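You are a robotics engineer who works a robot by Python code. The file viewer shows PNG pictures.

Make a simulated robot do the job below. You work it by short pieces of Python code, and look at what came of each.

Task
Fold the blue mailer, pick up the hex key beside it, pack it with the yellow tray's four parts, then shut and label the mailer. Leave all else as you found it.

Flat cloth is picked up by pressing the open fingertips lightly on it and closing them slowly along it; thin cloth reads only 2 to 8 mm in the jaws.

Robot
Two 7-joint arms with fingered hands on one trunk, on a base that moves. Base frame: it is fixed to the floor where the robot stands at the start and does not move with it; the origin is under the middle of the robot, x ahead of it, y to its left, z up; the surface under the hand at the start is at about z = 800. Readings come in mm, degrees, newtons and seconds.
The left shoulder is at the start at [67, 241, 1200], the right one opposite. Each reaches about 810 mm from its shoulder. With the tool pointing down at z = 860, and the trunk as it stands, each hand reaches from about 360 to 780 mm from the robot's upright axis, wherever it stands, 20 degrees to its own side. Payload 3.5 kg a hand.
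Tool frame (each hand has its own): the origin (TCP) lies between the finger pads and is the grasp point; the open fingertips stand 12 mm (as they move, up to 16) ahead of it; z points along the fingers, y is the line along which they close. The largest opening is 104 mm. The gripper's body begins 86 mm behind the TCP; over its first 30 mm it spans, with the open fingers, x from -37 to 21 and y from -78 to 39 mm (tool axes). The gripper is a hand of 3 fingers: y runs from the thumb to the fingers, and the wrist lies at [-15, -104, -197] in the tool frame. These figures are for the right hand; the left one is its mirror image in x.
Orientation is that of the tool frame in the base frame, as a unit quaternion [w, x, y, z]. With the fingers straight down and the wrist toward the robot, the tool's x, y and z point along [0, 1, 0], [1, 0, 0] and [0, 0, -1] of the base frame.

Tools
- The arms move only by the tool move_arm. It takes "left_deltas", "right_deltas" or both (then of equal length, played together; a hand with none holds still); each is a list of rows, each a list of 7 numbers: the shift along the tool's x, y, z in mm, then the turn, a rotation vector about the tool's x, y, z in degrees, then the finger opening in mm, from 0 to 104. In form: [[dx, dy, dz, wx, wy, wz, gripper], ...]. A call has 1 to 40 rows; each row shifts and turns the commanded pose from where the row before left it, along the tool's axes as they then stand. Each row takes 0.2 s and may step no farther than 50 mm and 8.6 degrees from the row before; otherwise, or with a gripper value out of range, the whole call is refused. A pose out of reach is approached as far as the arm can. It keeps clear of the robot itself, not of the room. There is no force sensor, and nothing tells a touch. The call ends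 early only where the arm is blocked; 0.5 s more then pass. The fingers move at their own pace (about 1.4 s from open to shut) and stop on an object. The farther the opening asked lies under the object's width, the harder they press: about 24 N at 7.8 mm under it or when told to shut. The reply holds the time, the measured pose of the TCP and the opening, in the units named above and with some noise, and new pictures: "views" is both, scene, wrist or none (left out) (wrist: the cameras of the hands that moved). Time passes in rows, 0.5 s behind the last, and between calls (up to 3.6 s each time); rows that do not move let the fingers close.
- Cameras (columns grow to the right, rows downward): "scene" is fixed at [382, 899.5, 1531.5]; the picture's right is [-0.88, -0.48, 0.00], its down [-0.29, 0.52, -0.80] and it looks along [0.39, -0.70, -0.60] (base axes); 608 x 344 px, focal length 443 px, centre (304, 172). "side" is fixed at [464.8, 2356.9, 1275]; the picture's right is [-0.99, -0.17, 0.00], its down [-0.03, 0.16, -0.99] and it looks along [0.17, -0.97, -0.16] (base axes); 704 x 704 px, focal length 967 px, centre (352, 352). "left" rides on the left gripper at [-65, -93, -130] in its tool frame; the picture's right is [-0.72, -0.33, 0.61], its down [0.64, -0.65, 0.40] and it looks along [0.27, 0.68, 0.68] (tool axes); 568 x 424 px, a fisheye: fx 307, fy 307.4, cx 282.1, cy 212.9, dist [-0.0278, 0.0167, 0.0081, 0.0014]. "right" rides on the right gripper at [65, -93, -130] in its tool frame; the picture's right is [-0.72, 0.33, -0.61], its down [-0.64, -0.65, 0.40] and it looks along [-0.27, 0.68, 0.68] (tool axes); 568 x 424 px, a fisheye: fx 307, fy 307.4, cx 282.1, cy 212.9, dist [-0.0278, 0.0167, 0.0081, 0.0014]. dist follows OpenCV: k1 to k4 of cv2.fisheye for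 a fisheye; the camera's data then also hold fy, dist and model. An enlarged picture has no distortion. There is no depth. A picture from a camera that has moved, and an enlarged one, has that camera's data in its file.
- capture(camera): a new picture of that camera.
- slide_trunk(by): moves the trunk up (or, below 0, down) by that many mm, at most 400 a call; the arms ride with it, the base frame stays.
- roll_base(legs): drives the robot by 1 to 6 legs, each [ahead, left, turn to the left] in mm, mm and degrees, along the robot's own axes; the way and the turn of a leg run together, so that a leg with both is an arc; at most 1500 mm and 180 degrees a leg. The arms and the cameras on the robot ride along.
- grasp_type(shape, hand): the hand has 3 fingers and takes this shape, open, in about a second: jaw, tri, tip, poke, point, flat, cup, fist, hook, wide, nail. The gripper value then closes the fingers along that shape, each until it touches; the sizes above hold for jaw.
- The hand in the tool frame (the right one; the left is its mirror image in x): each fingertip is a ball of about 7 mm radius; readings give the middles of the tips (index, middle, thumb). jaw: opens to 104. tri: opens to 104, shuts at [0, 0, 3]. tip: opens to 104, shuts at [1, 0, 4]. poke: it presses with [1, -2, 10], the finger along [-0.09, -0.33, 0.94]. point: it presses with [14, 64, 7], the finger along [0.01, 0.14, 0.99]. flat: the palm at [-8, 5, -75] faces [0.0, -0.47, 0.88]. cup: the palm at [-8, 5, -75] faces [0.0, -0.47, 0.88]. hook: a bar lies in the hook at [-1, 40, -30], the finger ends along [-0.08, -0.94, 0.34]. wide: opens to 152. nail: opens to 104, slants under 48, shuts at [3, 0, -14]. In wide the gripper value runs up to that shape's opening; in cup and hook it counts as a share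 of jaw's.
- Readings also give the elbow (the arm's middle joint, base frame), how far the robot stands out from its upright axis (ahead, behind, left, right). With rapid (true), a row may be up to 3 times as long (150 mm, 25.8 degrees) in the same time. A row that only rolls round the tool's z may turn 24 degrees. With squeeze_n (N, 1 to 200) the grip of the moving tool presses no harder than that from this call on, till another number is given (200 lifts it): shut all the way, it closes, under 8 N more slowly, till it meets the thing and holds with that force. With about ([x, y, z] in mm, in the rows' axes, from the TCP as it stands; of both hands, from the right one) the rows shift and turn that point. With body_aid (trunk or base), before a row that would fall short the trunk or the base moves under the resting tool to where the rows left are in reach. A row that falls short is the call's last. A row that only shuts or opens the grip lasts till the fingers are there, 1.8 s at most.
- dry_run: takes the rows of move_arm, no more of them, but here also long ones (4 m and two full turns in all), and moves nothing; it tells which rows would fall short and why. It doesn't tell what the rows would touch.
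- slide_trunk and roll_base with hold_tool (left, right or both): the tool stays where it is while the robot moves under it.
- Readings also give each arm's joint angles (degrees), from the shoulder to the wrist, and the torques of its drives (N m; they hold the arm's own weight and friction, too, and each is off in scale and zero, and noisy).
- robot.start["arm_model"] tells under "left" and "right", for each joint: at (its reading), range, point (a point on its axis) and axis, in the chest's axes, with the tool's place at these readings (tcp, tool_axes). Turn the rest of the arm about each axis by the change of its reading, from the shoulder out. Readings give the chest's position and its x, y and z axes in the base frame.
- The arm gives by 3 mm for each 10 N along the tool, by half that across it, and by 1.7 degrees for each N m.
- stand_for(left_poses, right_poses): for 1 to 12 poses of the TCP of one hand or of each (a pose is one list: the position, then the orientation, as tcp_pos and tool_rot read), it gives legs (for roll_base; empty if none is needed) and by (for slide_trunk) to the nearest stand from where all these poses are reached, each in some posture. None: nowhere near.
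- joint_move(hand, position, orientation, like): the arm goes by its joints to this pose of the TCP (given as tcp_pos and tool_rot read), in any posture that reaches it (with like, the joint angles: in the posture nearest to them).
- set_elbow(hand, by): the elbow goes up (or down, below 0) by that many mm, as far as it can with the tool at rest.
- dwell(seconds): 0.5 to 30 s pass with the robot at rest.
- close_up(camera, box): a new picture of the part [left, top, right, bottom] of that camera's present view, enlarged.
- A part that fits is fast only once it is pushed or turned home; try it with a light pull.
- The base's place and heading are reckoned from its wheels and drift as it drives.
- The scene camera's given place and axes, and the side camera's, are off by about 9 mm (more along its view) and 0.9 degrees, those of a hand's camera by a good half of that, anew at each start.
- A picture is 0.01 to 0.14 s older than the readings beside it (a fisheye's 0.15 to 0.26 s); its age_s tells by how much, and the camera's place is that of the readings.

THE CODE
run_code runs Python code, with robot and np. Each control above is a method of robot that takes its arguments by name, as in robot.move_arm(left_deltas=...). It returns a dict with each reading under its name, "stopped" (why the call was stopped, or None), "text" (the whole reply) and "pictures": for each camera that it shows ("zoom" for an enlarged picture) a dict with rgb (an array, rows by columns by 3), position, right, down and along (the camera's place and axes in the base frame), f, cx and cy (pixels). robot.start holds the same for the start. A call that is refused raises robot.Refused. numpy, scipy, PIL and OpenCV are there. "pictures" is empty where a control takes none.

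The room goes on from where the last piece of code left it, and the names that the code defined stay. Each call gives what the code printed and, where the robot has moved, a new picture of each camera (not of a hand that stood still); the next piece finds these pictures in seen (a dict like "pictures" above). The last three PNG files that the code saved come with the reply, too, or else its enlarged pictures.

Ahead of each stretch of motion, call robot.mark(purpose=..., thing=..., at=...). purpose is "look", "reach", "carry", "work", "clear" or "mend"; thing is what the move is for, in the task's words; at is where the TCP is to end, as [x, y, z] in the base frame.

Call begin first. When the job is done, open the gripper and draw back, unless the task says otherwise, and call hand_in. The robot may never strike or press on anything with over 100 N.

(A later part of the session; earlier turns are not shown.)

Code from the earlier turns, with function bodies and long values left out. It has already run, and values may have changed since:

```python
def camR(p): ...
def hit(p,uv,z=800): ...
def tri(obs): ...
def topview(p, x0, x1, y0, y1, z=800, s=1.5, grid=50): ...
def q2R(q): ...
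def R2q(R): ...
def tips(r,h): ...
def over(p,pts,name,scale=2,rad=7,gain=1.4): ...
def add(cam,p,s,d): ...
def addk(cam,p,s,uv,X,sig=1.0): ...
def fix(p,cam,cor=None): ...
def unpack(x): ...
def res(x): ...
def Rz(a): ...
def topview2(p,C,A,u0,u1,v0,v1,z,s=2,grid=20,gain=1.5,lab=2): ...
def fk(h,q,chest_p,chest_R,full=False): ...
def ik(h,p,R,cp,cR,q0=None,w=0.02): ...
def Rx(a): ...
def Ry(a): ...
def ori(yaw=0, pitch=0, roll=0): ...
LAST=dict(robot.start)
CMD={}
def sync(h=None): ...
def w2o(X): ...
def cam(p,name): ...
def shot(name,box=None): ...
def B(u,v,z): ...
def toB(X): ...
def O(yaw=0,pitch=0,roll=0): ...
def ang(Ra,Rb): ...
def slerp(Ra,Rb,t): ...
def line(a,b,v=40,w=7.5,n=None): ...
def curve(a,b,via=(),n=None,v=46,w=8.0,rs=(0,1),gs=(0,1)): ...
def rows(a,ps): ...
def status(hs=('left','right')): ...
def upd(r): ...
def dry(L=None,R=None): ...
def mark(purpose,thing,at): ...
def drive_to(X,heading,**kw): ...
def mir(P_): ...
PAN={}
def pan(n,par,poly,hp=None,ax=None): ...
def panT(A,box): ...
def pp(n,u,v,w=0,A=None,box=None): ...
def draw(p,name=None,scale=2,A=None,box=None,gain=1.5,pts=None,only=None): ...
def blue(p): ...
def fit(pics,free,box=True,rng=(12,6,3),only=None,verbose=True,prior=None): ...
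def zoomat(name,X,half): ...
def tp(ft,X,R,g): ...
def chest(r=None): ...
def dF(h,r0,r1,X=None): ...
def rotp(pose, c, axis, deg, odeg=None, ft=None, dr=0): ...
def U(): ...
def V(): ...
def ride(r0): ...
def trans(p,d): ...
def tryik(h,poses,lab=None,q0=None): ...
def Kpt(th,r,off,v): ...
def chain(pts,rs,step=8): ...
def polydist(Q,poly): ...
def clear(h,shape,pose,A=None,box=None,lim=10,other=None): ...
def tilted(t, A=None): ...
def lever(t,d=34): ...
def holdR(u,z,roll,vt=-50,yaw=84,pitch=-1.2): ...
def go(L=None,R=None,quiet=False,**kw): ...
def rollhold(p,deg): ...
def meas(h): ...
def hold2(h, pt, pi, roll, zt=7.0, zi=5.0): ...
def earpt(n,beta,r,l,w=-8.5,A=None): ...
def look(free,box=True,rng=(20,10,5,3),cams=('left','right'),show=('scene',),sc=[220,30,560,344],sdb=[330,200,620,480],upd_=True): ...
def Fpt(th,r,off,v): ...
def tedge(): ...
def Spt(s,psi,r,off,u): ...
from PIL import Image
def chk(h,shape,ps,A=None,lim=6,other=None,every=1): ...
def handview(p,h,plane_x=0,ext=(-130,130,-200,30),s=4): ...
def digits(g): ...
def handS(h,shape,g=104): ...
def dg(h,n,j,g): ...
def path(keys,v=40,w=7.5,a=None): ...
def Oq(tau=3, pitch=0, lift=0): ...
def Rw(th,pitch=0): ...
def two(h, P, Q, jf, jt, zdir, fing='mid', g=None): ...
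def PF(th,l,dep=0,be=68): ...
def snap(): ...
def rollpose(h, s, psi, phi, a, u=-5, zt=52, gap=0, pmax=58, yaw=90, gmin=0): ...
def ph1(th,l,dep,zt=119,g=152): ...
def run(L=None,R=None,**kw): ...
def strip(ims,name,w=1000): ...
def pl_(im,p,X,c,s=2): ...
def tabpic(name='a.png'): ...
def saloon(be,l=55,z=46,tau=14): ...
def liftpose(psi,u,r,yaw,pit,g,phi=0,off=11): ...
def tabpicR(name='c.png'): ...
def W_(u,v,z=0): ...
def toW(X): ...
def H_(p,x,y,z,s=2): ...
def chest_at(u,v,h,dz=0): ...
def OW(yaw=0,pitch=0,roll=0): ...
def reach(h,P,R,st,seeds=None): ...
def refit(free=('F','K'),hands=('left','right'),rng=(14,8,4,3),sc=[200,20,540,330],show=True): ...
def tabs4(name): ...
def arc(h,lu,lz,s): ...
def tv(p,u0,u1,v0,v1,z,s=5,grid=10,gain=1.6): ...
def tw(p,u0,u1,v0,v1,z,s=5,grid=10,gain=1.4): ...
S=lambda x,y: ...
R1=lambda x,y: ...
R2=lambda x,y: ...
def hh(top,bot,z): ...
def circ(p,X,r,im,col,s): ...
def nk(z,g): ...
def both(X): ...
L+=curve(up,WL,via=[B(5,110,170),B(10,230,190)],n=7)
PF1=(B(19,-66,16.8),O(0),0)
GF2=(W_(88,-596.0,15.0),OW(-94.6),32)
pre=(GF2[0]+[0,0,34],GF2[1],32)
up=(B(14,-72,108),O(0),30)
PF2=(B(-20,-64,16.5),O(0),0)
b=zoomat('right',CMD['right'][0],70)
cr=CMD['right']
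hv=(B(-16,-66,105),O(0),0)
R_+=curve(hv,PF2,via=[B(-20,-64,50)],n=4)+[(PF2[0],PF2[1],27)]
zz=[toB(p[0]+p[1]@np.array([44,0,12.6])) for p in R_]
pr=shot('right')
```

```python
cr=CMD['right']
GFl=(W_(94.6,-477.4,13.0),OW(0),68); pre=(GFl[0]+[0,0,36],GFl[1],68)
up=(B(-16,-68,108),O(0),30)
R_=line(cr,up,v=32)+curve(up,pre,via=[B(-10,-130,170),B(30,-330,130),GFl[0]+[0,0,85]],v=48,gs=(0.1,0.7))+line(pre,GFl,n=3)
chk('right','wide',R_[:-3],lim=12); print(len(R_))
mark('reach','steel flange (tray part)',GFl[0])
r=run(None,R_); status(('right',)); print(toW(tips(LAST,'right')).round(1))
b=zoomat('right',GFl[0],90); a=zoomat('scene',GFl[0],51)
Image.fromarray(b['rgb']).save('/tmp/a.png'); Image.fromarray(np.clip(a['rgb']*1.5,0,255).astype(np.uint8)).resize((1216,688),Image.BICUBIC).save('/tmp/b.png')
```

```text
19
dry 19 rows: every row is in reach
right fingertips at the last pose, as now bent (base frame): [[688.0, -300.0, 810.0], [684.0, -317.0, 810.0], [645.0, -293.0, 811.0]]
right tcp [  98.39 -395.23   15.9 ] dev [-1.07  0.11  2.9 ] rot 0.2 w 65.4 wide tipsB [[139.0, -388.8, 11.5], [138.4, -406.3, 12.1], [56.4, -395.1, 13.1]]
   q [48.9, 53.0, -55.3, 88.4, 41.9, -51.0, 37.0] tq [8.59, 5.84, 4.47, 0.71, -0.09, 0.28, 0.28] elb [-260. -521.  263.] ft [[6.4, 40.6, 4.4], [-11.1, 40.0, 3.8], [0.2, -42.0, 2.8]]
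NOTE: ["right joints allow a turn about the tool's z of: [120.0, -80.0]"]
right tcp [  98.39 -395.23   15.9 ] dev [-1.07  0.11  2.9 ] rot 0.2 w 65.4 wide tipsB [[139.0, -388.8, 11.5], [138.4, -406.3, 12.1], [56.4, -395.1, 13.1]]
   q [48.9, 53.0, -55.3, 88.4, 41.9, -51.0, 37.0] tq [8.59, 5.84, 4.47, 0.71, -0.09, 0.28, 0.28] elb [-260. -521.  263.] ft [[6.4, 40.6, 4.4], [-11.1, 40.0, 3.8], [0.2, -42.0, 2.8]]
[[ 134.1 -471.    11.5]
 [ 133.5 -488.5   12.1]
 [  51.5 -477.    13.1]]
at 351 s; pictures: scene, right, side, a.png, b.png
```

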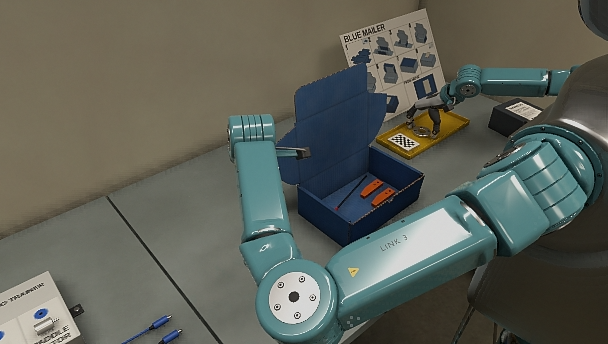

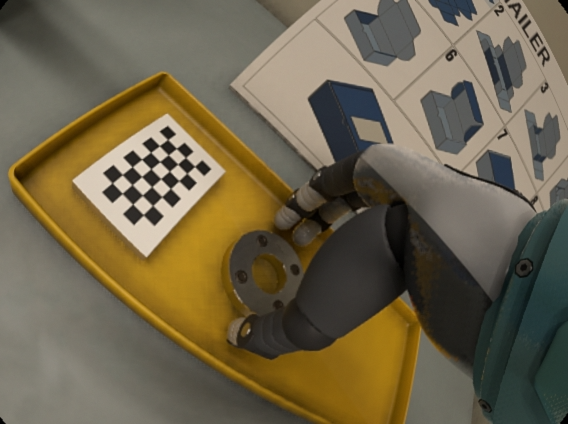

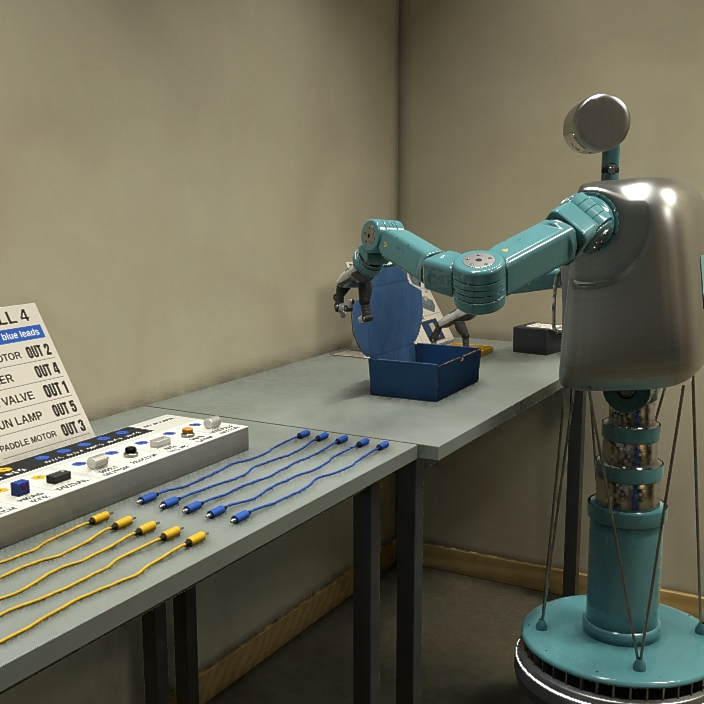

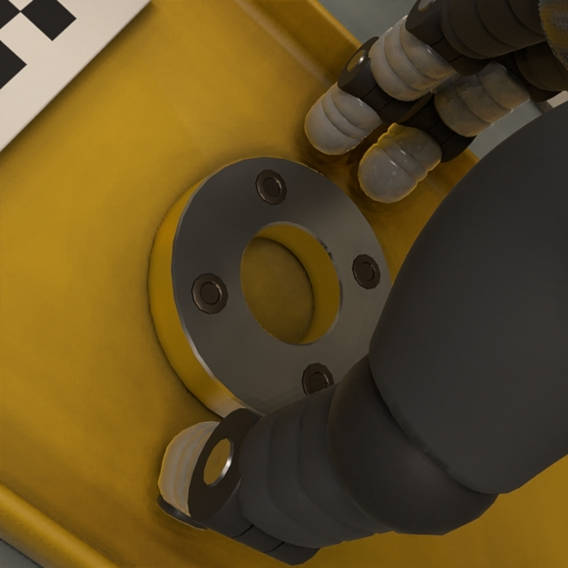

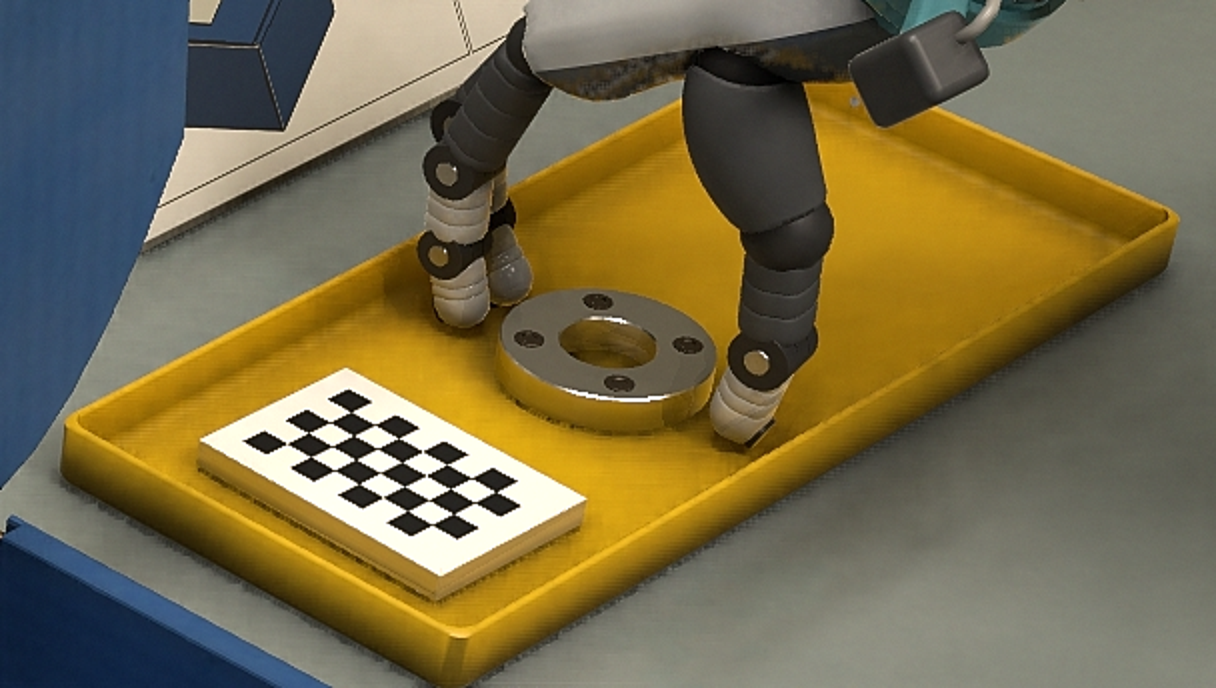

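```python
cr=CMD['right']; PFl=(B(-16,15,13.5),O(0),0)
print(clear('right','wide',(PFl[0],PFl[1],62),lim=16))
mark('carry','steel flange (tray part)',PFl[0])
r=go(None,[(cr[0],cr[1],0),(cr[0],cr[1],0)]+[(cr[0]+[0,0,z],cr[1],0) for z in (5,14,30)],quiet=True); print(LAST['right_width'],LAST['right_fingertips'])
b=zoomat('right',CMD['right'][0],90); a=zoomat('scene',CMD['right'][0],51)
Image.fromarray(b['rgb']).save('/tmp/a.png'); Image.fromarray(np.clip(a['rgb']*1.5,0,255).astype(np.uint8)).resize((1216,688),Image.BICUBIC).save('/tmp/b.png')
```

```text
{'mid:base': -0.5, 'mid:table': 2.5, 'idx:base': 0.1, 'idx:table': 3.1, 'thb:base': 0.1, 'thb:table': 3.1}
NOTE: ["right joints allow a turn about the tool's z of: [130.0, -90.0]"]
31.7 [[6.1, 18.7, 3.0], [-11.6, 24.0, 3.5], [1.0, -16.3, 0.5]]
at 354 s; pictures: scene, right, side, a.png, b.png
```

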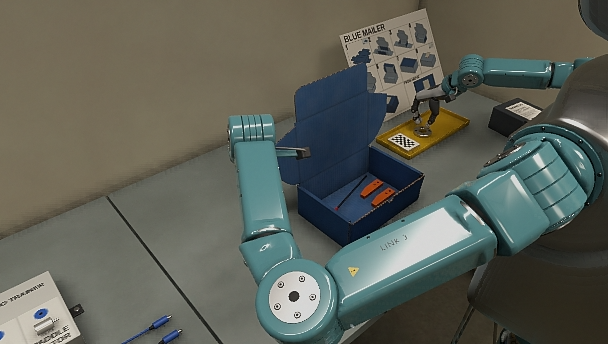

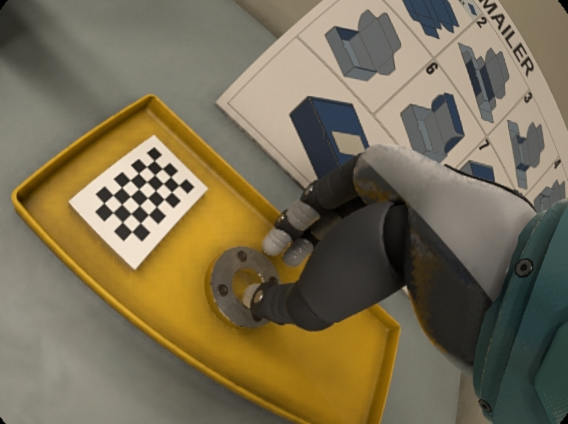

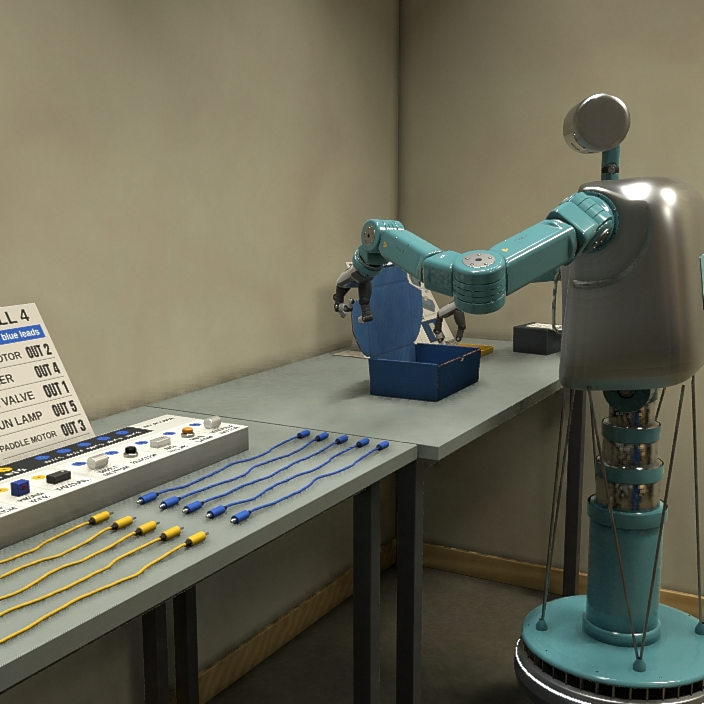

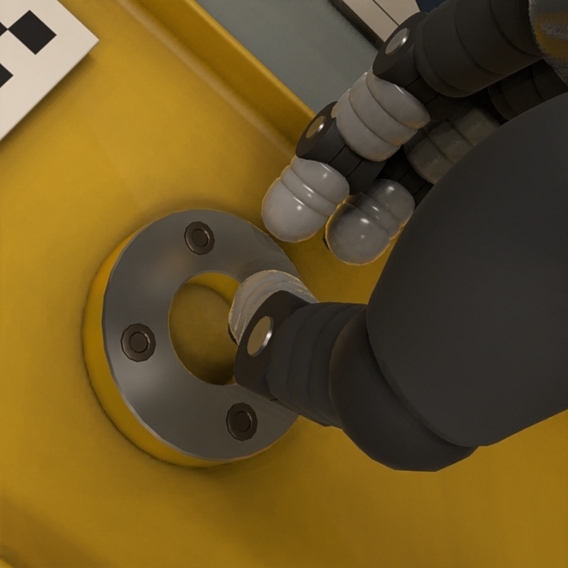

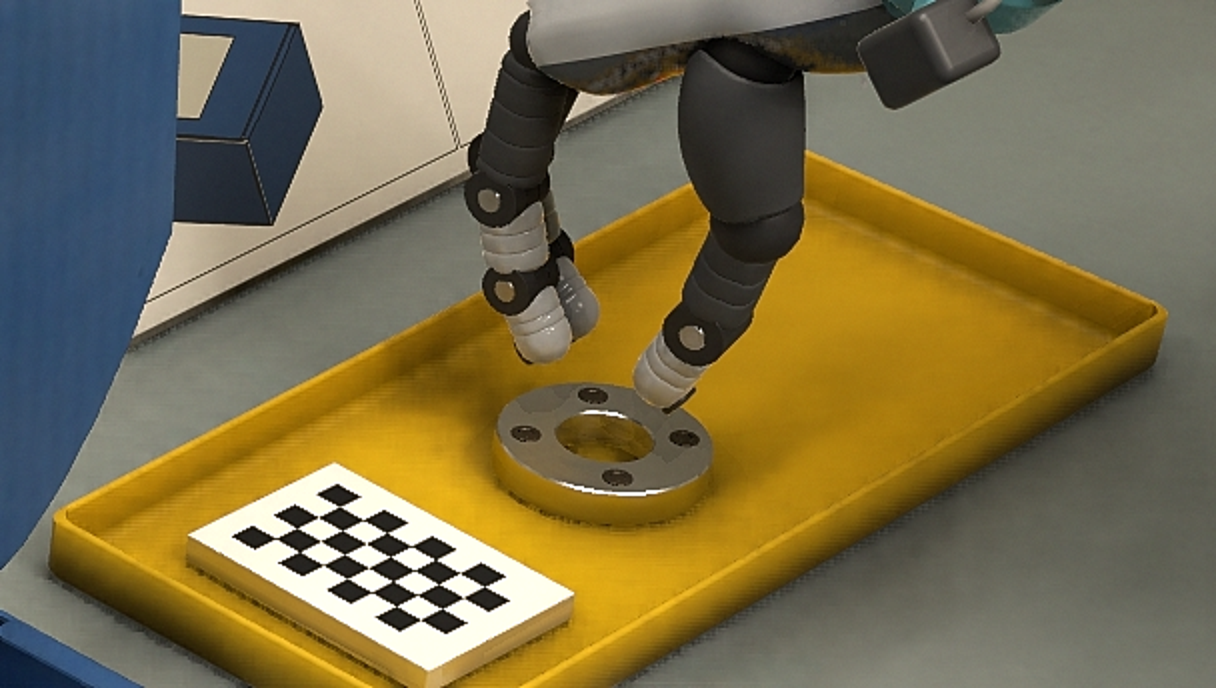

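```python
print(LAST['t'])
pr=zoomat('right',W_(94,-478,12),90); im=tw(pr,50,140,-525,-430,12.5,s=6); Image.fromarray(im).save('/tmp/c.png')
cr=CMD['right']; P=W_(95.0,-477.6,0)
R_=[(P+[0,0,40],cr[1],66),(P+[0,0,34],cr[1],66),(P+[0,0,22],cr[1],65),(P+[0,0,13],cr[1],64),(P+[0,0,9],cr[1],64),(P+[0,0,9],cr[1],0),(P+[0,0,9],cr[1],0)]
mark('mend','steel flange (tray part)',R_[-1][0])
t0=LAST['t']; r=run(None,R_,squeeze_n=14); print(t0,LAST['t']); status(('right',)); print(toW(tips(LAST,'right')).round(1))
b=zoomat('right',CMD['right'][0],90); a=zoomat('scene',CMD['right'][0],51)
Image.fromarray(b['rgb']).save('/tmp/a.png'); Image.fromarray(np.clip(a['rgb']*1.5,0,255).astype(np.uint8)).resize((1216,688),Image.BICUBIC).save('/tmp/b.png')
```

```text
353.1
dry 7 rows: every row is in reach
right fingertips at the last pose, as now bent (base frame): [[677.0, -297.0, 806.0], [674.0, -314.0, 806.0], [657.0, -297.0, 807.0]]
right tcp [ 103.06 -396.36   25.9 ] dev [ 3.2  -0.83 16.9 ] rot 0.7 w 30.9 wide tipsB [[124.2, -390.1, 20.8], [128.3, -407.3, 21.7], [78.3, -397.4, 23.1]]
   q [51.0, 53.0, -56.3, 87.6, 44.2, -51.5, 36.1] tq [-2.05, 4.33, -2.49, -2.14, 0.22, -0.9, 0.04] elb [-256. -520.  266.] ft [[6.1, 21.2, 5.1], [-11.1, 25.2, 4.0], [-1.0, -24.7, 2.9]]
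NOTE: ["right joints allow a turn about the tool's z of: [120.0, -80.0]"]
353.1 356.4
right tcp [ 103.06 -396.36   25.9 ] dev [ 3.2  -0.83 16.9 ] rot 0.7 w 30.9 wide tipsB [[124.2, -390.1, 20.8], [128.3, -407.3, 21.7], [78.3, -397.4, 23.1]]
   q [51.0, 53.0, -56.3, 87.6, 44.2, -51.5, 36.1] tq [-2.05, 4.33, -2.49, -2.14, 0.22, -0.9, 0.04] elb [-256. -520.  266.] ft [[6.1, 21.2, 5.1], [-11.1, 25.2, 4.0], [-1.0, -24.7, 2.9]]
[[ 119.4 -472.3   20.8]
 [ 123.4 -489.5   21.7]
 [  73.5 -479.4   23.1]]
at 356 s; pictures: scene, right, side, c.png, a.png, b.png
```

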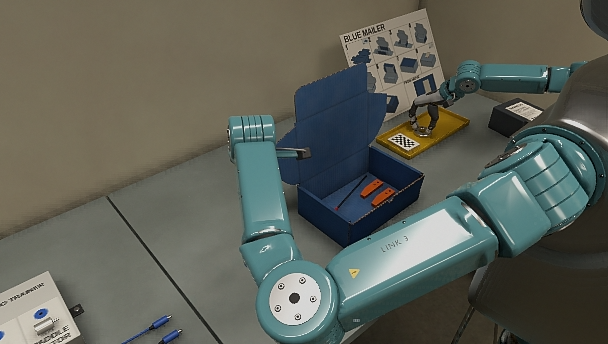

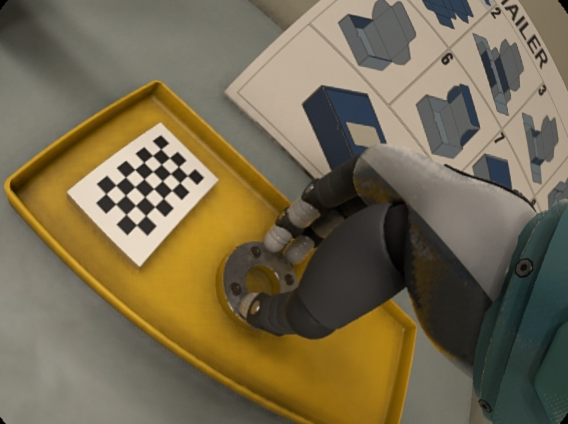

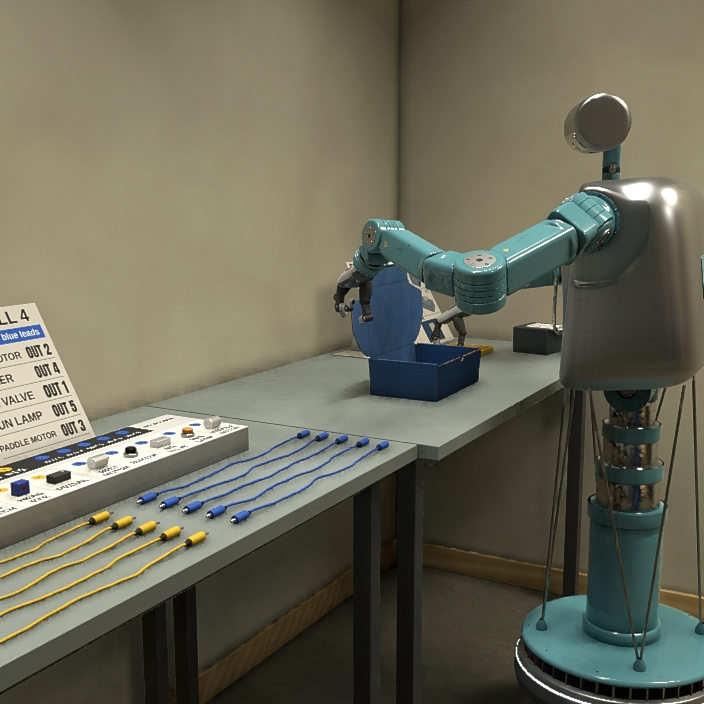

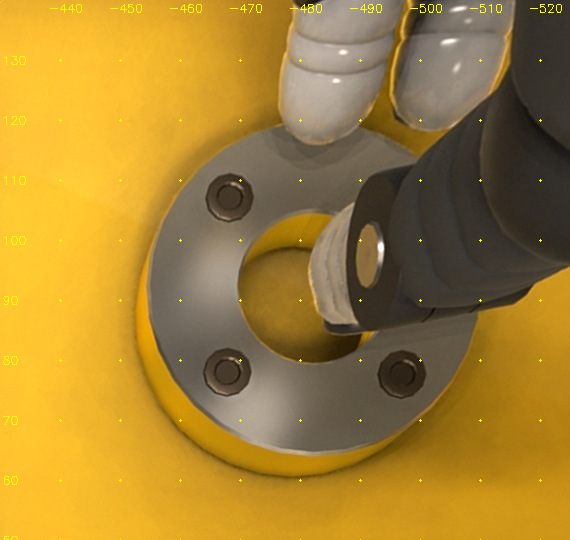

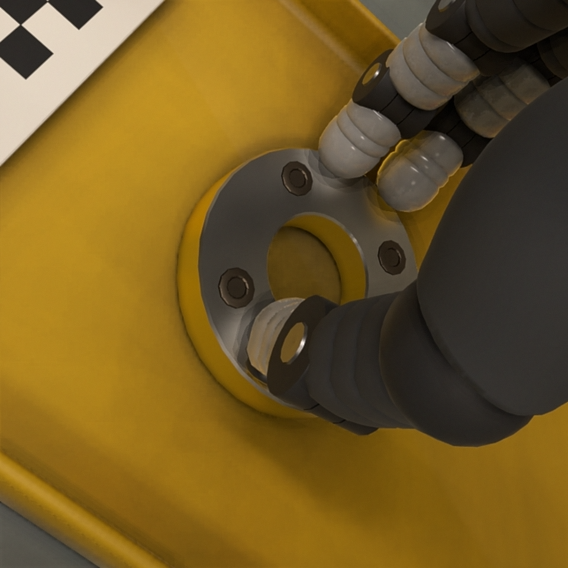

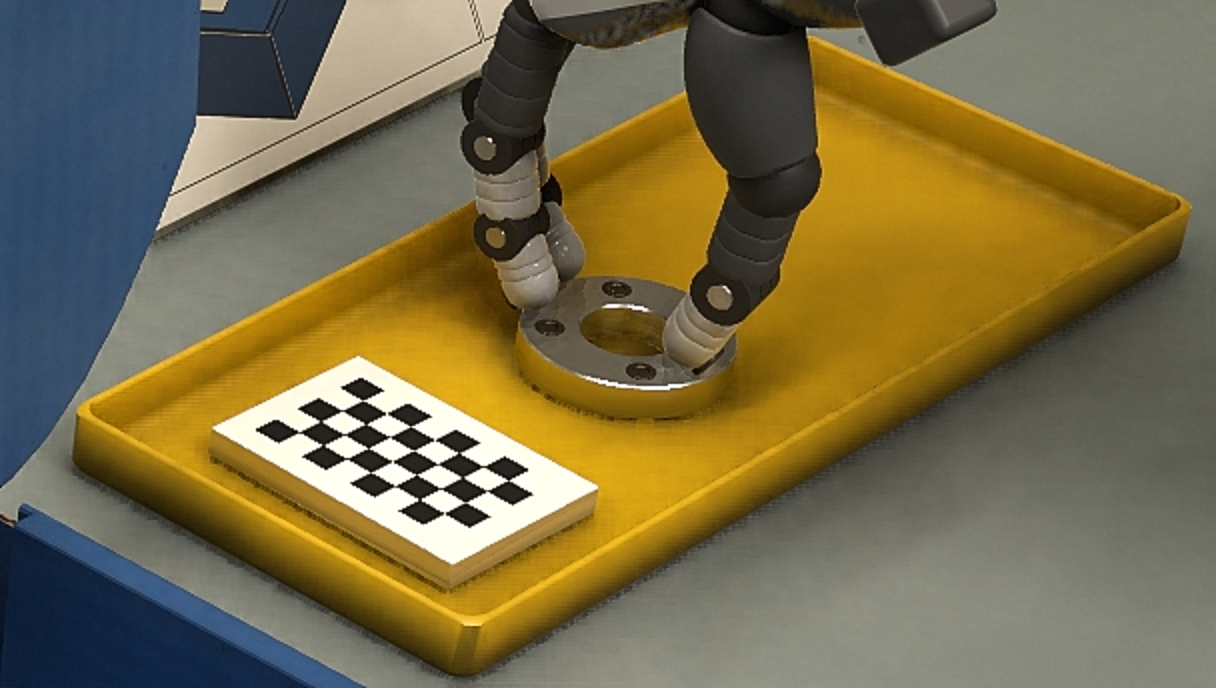

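```python
cr=CMD['right']; P=W_(92.8,-480.8,0)
mark('mend','steel flange (tray part)',P+[0,0,12])
R_=[(cr[0]+[0,0,14],cr[1],34),(P+[0,0,33],cr[1],50),(P+[0,0,33],cr[1],69),(P+[0,0,22],cr[1],69),(P+[0,0,14],cr[1],69),(P+[0,0,12],cr[1],69)]
t0=LAST['t']; r=go(None,R_,quiet=True); print(t0,LAST['t'],LAST['right_width'],toW(tips(LAST,'right')).round(1).tolist())
assert toW(LAST['right_tcp_pos'])[2]<19 and LAST['right_width']>60
t0=LAST['t']; r=go(None,[(R_[-1][0],cr[1],0)]*3,squeeze_n=18,quiet=True); print(t0,LAST['t']); status(('right',)); print(toW(tips(LAST,'right')).round(1))
b=zoomat('right',CMD['right'][0],90); a=zoomat('scene',CMD['right'][0],51)
Image.fromarray(b['rgb']).save('/tmp/a.png'); Image.fromarray(np.clip(a['rgb']*1.5,0,255).astype(np.uint8)).resize((1216,688),Image.BICUBIC).save('/tmp/b.png')
```

```text
NOTE: ["right joints allow a turn about the tool's z of: [120.0, -80.0]"]
356.4 358.5 67.0 [[133.6, -476.6, 13.0], [134.3, -493.0, 14.2], [51.1, -483.2, 14.3]]
NOTE: ["right joints allow a turn about the tool's z of: [120.0, -80.0]"]
358.5 359.6
right tcp [  98.83 -400.54   15.9 ] dev [ 1.16 -1.8   3.9 ] rot 0.2 w 52.8 wide tipsB [[131.9, -394.2, 12.5], [130.0, -412.0, 11.9], [63.6, -400.0, 13.4]]
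   q [49.3, 53.4, -56.0, 87.9, 42.5, -50.1, 36.8] tq [8.27, 5.85, 3.96, 0.86, 0.15, 0.05, 0.24] elb [-260. -521.  265.] ft [[6.3, 33.1, 3.4], [-11.5, 31.2, 4.0], [0.6, -35.2, 2.5]]
[[ 127.1 -476.4   12.5]
 [ 125.1 -494.2   11.9]
 [  58.8 -481.9   13.4]]
at 360 s; pictures: scene, right, side, a.png, b.png
```

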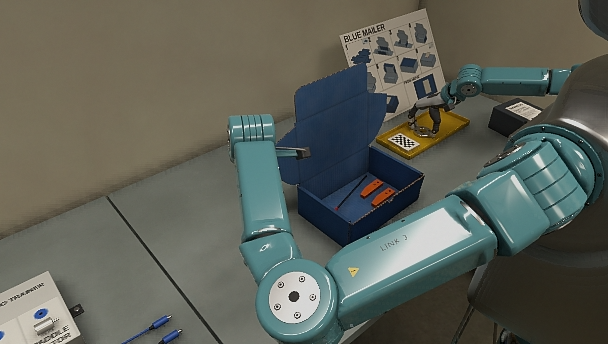

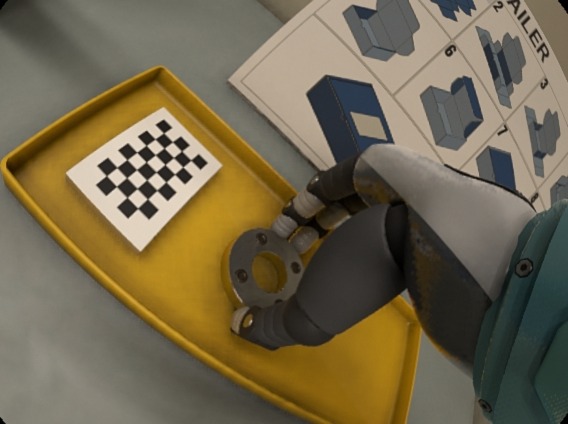

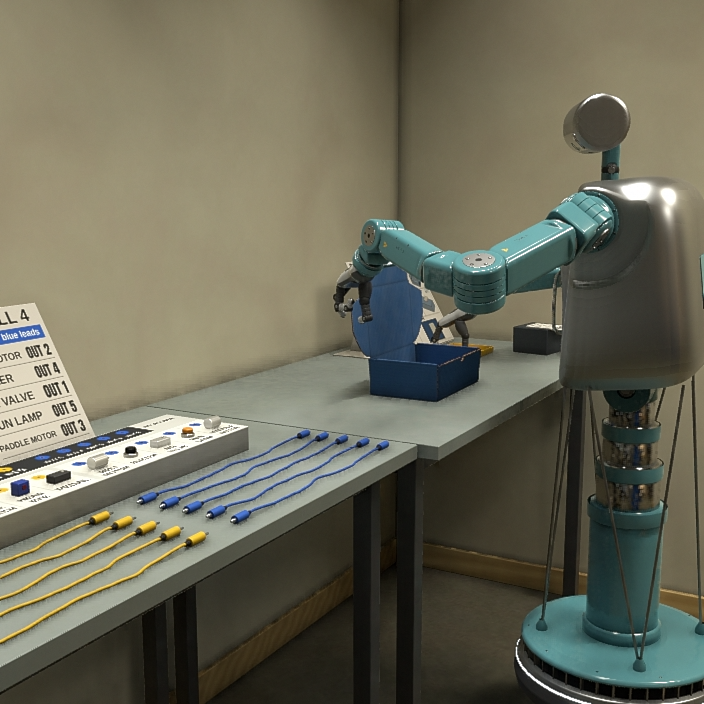

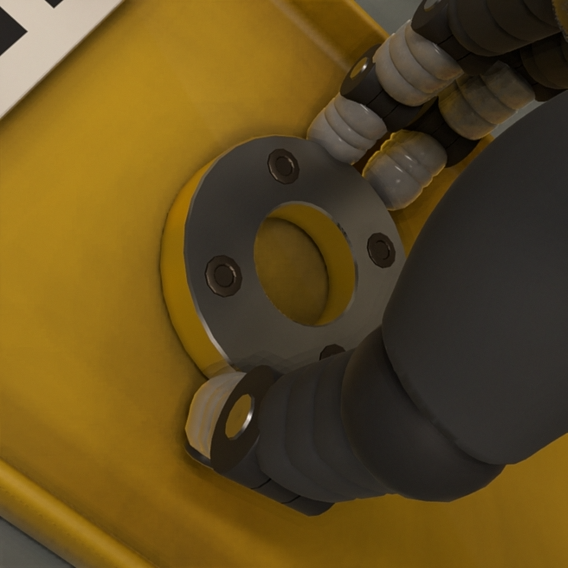

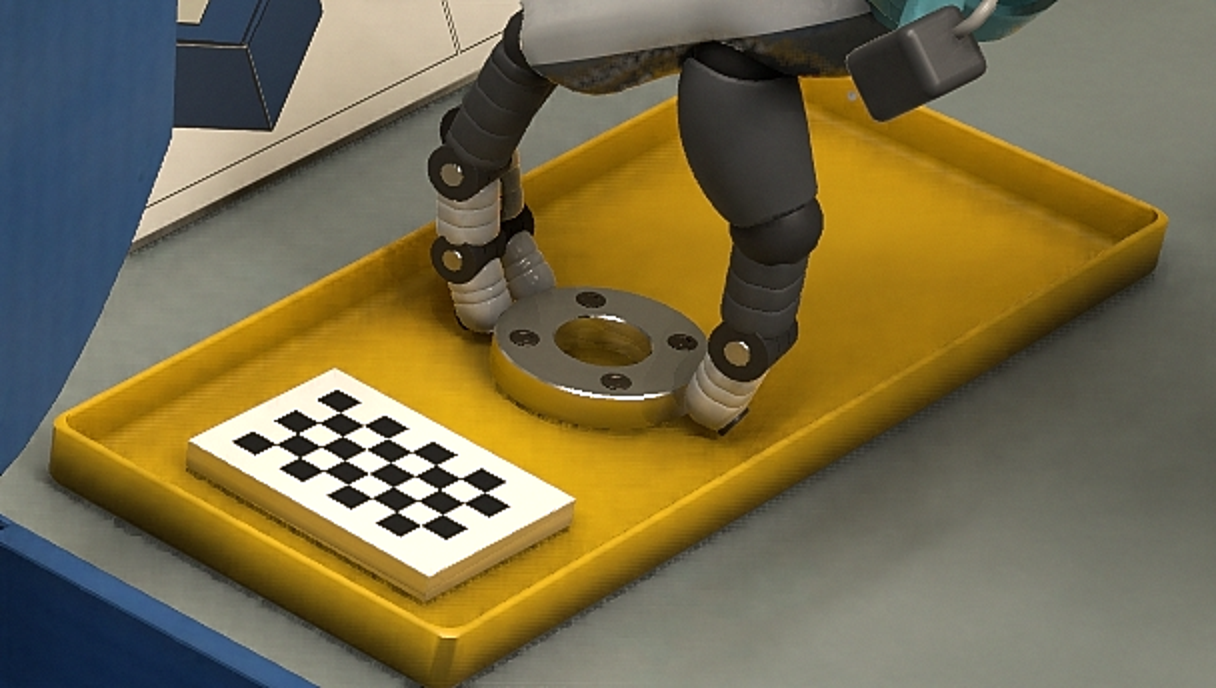

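```python
cr=CMD['right']
mark('carry','steel flange (tray part)',PFl[0])
t0=LAST['t']; r=go(None,[(cr[0]+[0,0,z],cr[1],0) for z in (3,7,14,24)],quiet=True); print(t0,LAST['t'],LAST['right_width'],LAST['right_fingertips'])
b=zoomat('right',CMD['right'][0],90); a=zoomat('scene',CMD['right'][0],51)
Image.fromarray(b['rgb']).save('/tmp/a.png'); Image.fromarray(np.clip(a['rgb']*1.5,0,255).astype(np.uint8)).resize((1216,688),Image.BICUBIC).save('/tmp/b.png')
```

```text
NOTE: ["right joints allow a turn about the tool's z of: [130.0, -90.0]"]
359.6 360.8 46.3 [[5.6, 31.2, 3.2], [-11.3, 28.3, 3.9], [0.7, -32.4, 1.9]]
at 361 s; pictures: scene, right, side, a.png, b.png
```

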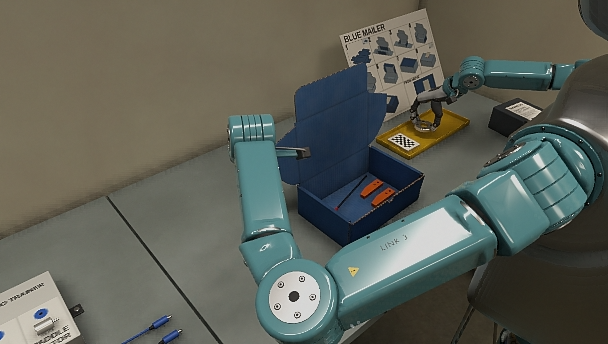

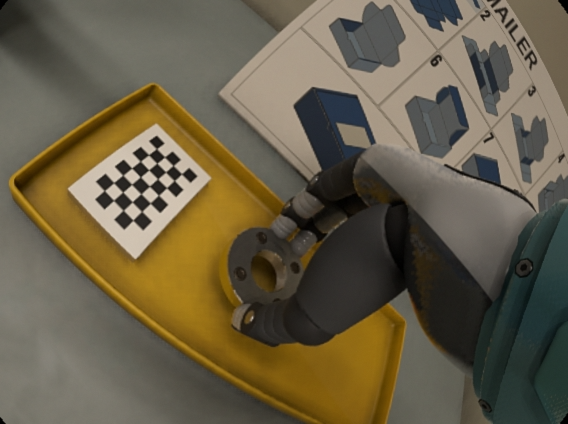

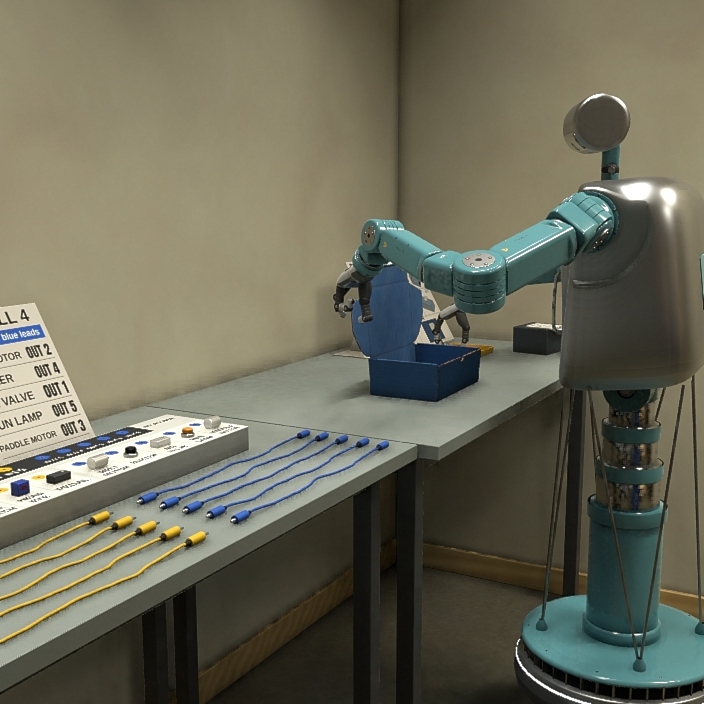

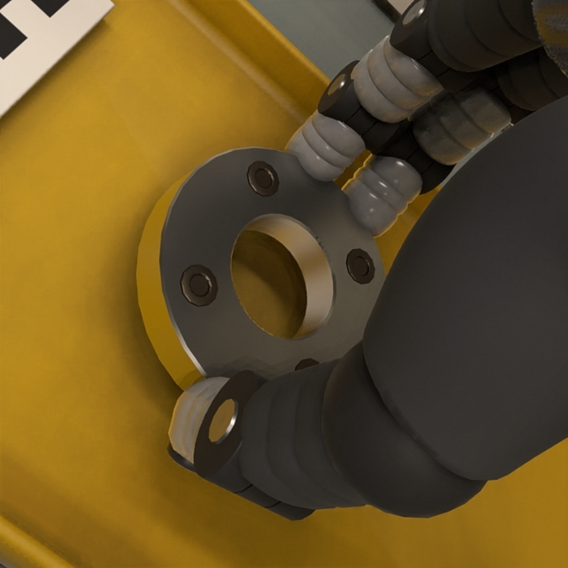

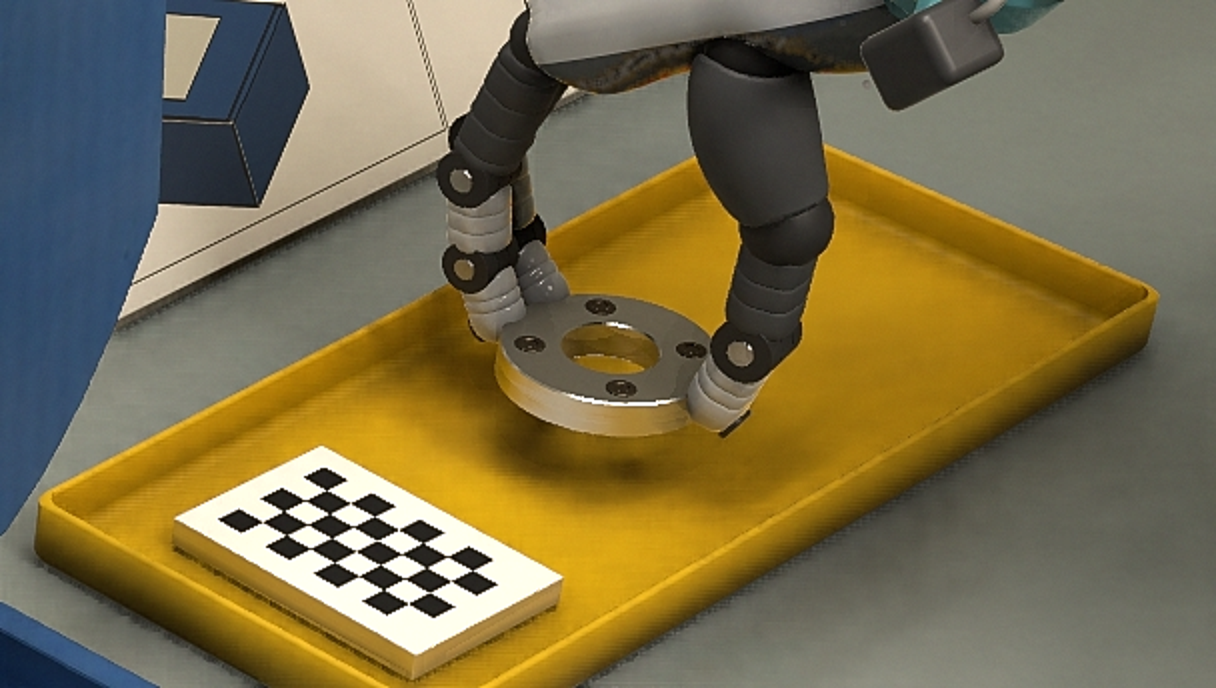

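```python
cr=CMD['right']; PFl=(B(-16,16,13.0),O(0),0); hv=(B(-15,12,100),O(0),0)
R_=curve(cr,hv,via=[cr[0]+[0,0,70],B(-15,-260,140),B(-15,-40,160)],v=48); R_+=curve(hv,PFl,via=[B(-16,16,50)],n=4)+[(PFl[0],PFl[1],63)]
chk('right','wide',[(p[0],p[1],52) for p in R_[:-2]],lim=14,other=('left','jaw',[CMD['left']]))
zz=[toB(p[0]) for p in R_]; print([z.round().tolist() for z in zz])
assert all(z[2]>115 for z in zz if -170<z[1]<-85)
r=run(None,R_); status(('right',))
pr=shot('right'); Image.fromarray(tv(pr,-90,90,-130,130,10,s=4.4,grid=20,gain=2.0)).save('/tmp/b.png')
```

```text
[[97.0, -397.0, 47.0], [93.0, -392.0, 59.0], [86.0, -382.0, 72.0], [76.0, -365.0, 85.0], [63.0, -341.0, 98.0], [49.0, -310.0, 110.0], [34.0, -273.0, 120.0], [20.0, -231.0, 128.0], [8.0, -187.0, 133.0], [-1.0, -144.0, 135.0], [-7.0, -102.0, 135.0], [-12.0, -66.0, 131.0], [-14.0, -36.0, 125.0], [-15.0, -13.0, 118.0], [-15.0, 2.0, 109.0], [-15.0, 12.0, 100.0], [-15.0, 13.0, 80.0], [-16.0, 15.0, 53.0], [-16.0, 16.0, 29.0], [-16.0, 16.0, 13.0], [-16.0, 16.0, 13.0]]
dry 21 rows: every row is in reach
right fingertips at the last pose, as now bent (base frame): [[712.0, 124.0, 811.0], [705.0, 108.0, 811.0], [650.0, 139.0, 812.0]]
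right tcp [-18.2   16.31  15.3 ] dev [-2.2   0.31  2.3 ] rot 0.3 w 62.6 wide tipsB [[19.4, 23.4, 11.1], [19.3, 5.1, 11.1], [-58.3, 16.1, 12.6]]
   q [57.9, 2.1, -83.6, 90.8, 13.8, -89.9, 83.4] tq [10.3, -1.81, 4.49, 1.97, -0.47, 0.11, 0.21] elb [-169. -276.  213.] ft [[7.0, 37.6, 4.1], [-11.3, 37.5, 4.1], [-0.1, -40.1, 2.8]]
NOTE: ["right joints allow a turn about the tool's z of: [60.0, -140.0]"]
right tcp [-18.2   16.31  15.3 ] dev [-2.2   0.31  2.3 ] rot 0.3 w 62.6 wide tipsB [[19.4, 23.4, 11.1], [19.3, 5.1, 11.1], [-58.3, 16.1, 12.6]]
   q [57.9, 2.1, -83.6, 90.8, 13.8, -89.9, 83.4] tq [10.3, -1.81, 4.49, 1.97, -0.47, 0.11, 0.21] elb [-169. -276.  213.] ft [[7.0, 37.6, 4.1], [-11.3, 37.5, 4.1], [-0.1, -40.1, 2.8]]
at 366 s; pictures: scene, right, side, b.png
```

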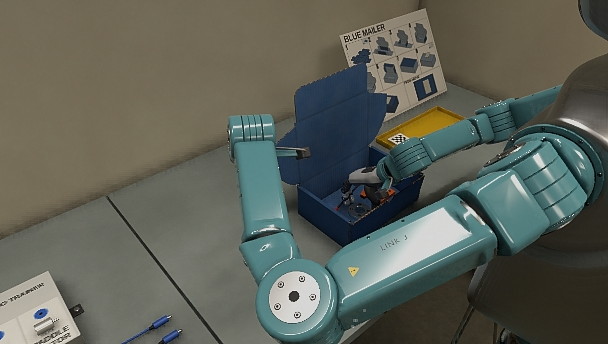

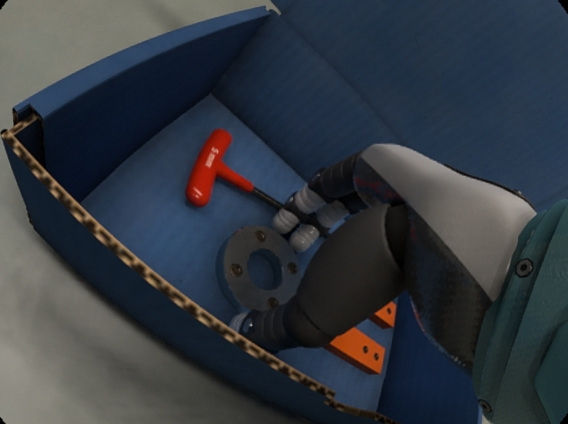

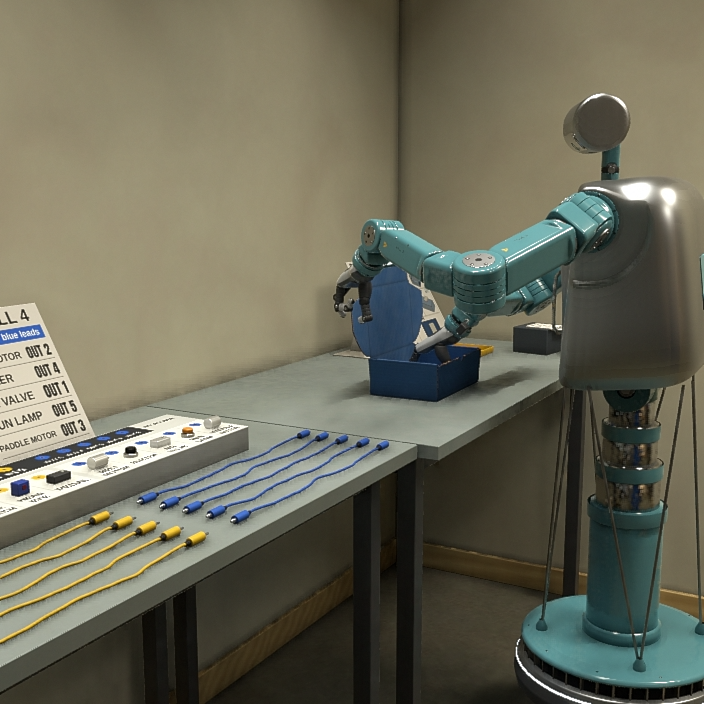

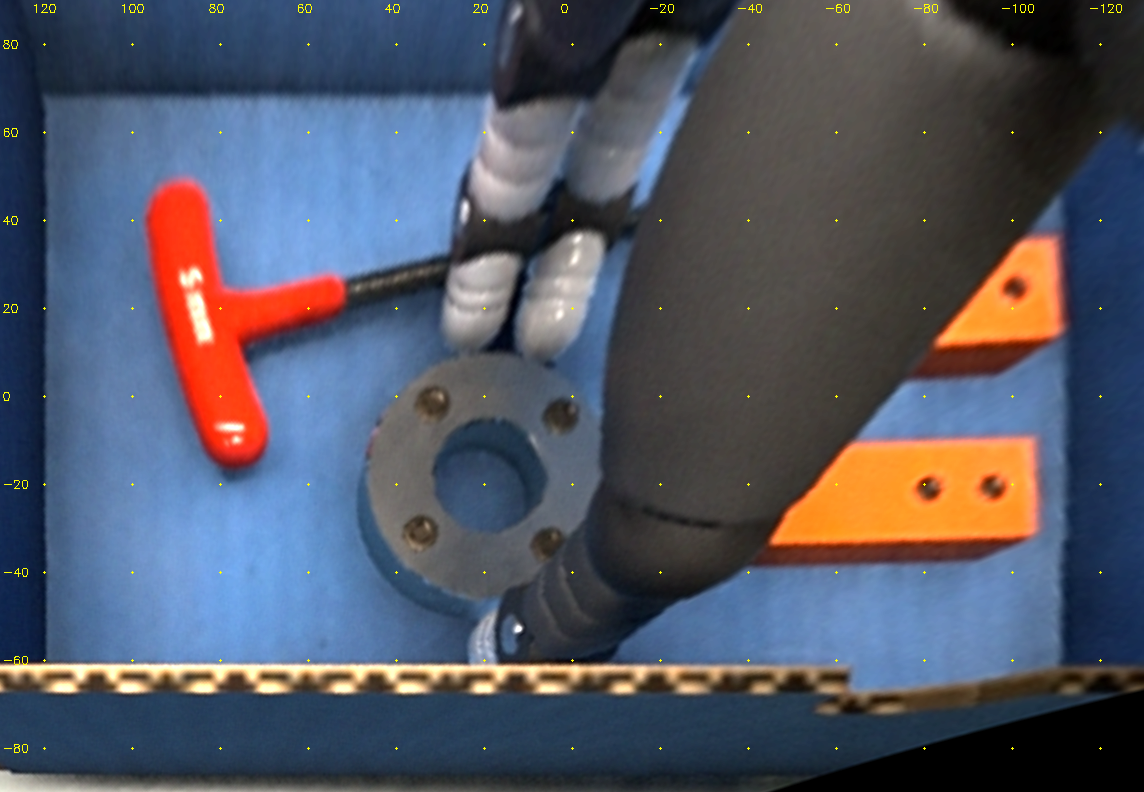

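```python
cr=CMD['right']
GP=(W_(98.5,-390.6,13.0),OW(-3.8),88); pre=(GP[0]+[0,0,20],GP[1],88)
up=(B(-14,12,108),O(0),63)
R_=line(cr,up,v=32)+curve(up,pre,via=[B(-10,-80,165),B(40,-270,130),GP[0]+[0,0,85]],v=48,gs=(0.2,0.7))
chk('right','wide',R_[:-1],lim=12); print(len(R_))
mark('reach','chequered plate (tray part)',GP[0])
r=run(None,R_); status(('right',)); print(toW(tips(LAST,'right')).round(1))
pr=zoomat('right',W_(97,-391,12),130); a=zoomat('scene',GP[0],51)
Image.fromarray(np.hstack([tw(pr,20,170,-440,-330,11.3,s=5.5,gain=1.2),tw(a,20,170,-440,-330,11.3,s=5.5,gain=1.2)])).save('/tmp/a.png'); Image.fromarray(np.clip(a['rgb']*1.5,0,255).astype(np.uint8)).resize((1216,688),Image.BICUBIC).save('/tmp/b.png')
```

```text
right 8 [  36. -198.  128.] {'mid:DR': 10.6, 'idx:DR': 2.9}
16
dry 16 rows: every row is in reach
right fingertips at the last pose, as now bent (base frame): [[734.0, -225.0, 831.0], [728.0, -242.0, 831.0], [659.0, -203.0, 832.0]]
right tcp [ 103.09 -310.05   34.2 ] dev [ 0.04 -1.53  1.2 ] rot 0.4 w 87.8 wide tipsB [[153.7, -307.4, 30.4], [153.3, -323.6, 29.8], [52.2, -307.9, 32.2]]
   q [56.0, 44.9, -63.1, 94.2, 32.7, -63.4, 53.8] tq [10.94, 3.98, 5.57, 1.89, -0.39, 0.43, 0.29] elb [-226. -488.  255.] ft [[5.6, 50.4, 3.5], [-10.6, 50.9, 4.1], [-0.8, -50.9, 2.3]]
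NOTE: ["right joints allow a turn about the tool's z of: [120.0, -100.0]"]
right tcp [ 103.09 -310.05   34.2 ] dev [ 0.04 -1.53  1.2 ] rot 0.4 w 87.8 wide tipsB [[153.7, -307.4, 30.4], [153.3, -323.6, 29.8], [52.2, -307.9, 32.2]]
   q [56.0, 44.9, -63.1, 94.2, 32.7, -63.4, 53.8] tq [10.94, 3.98, 5.57, 1.89, -0.39, 0.43, 0.29] elb [-226. -488.  255.] ft [[5.6, 50.4, 3.5], [-10.6, 50.9, 4.1], [-0.8, -50.9, 2.3]]
[[ 149.2 -389.6   30.4]
 [ 148.7 -405.8   29.8]
 [  47.7 -389.8   32.2]]
at 370 s; pictures: scene, right, side, a.png, b.png
```

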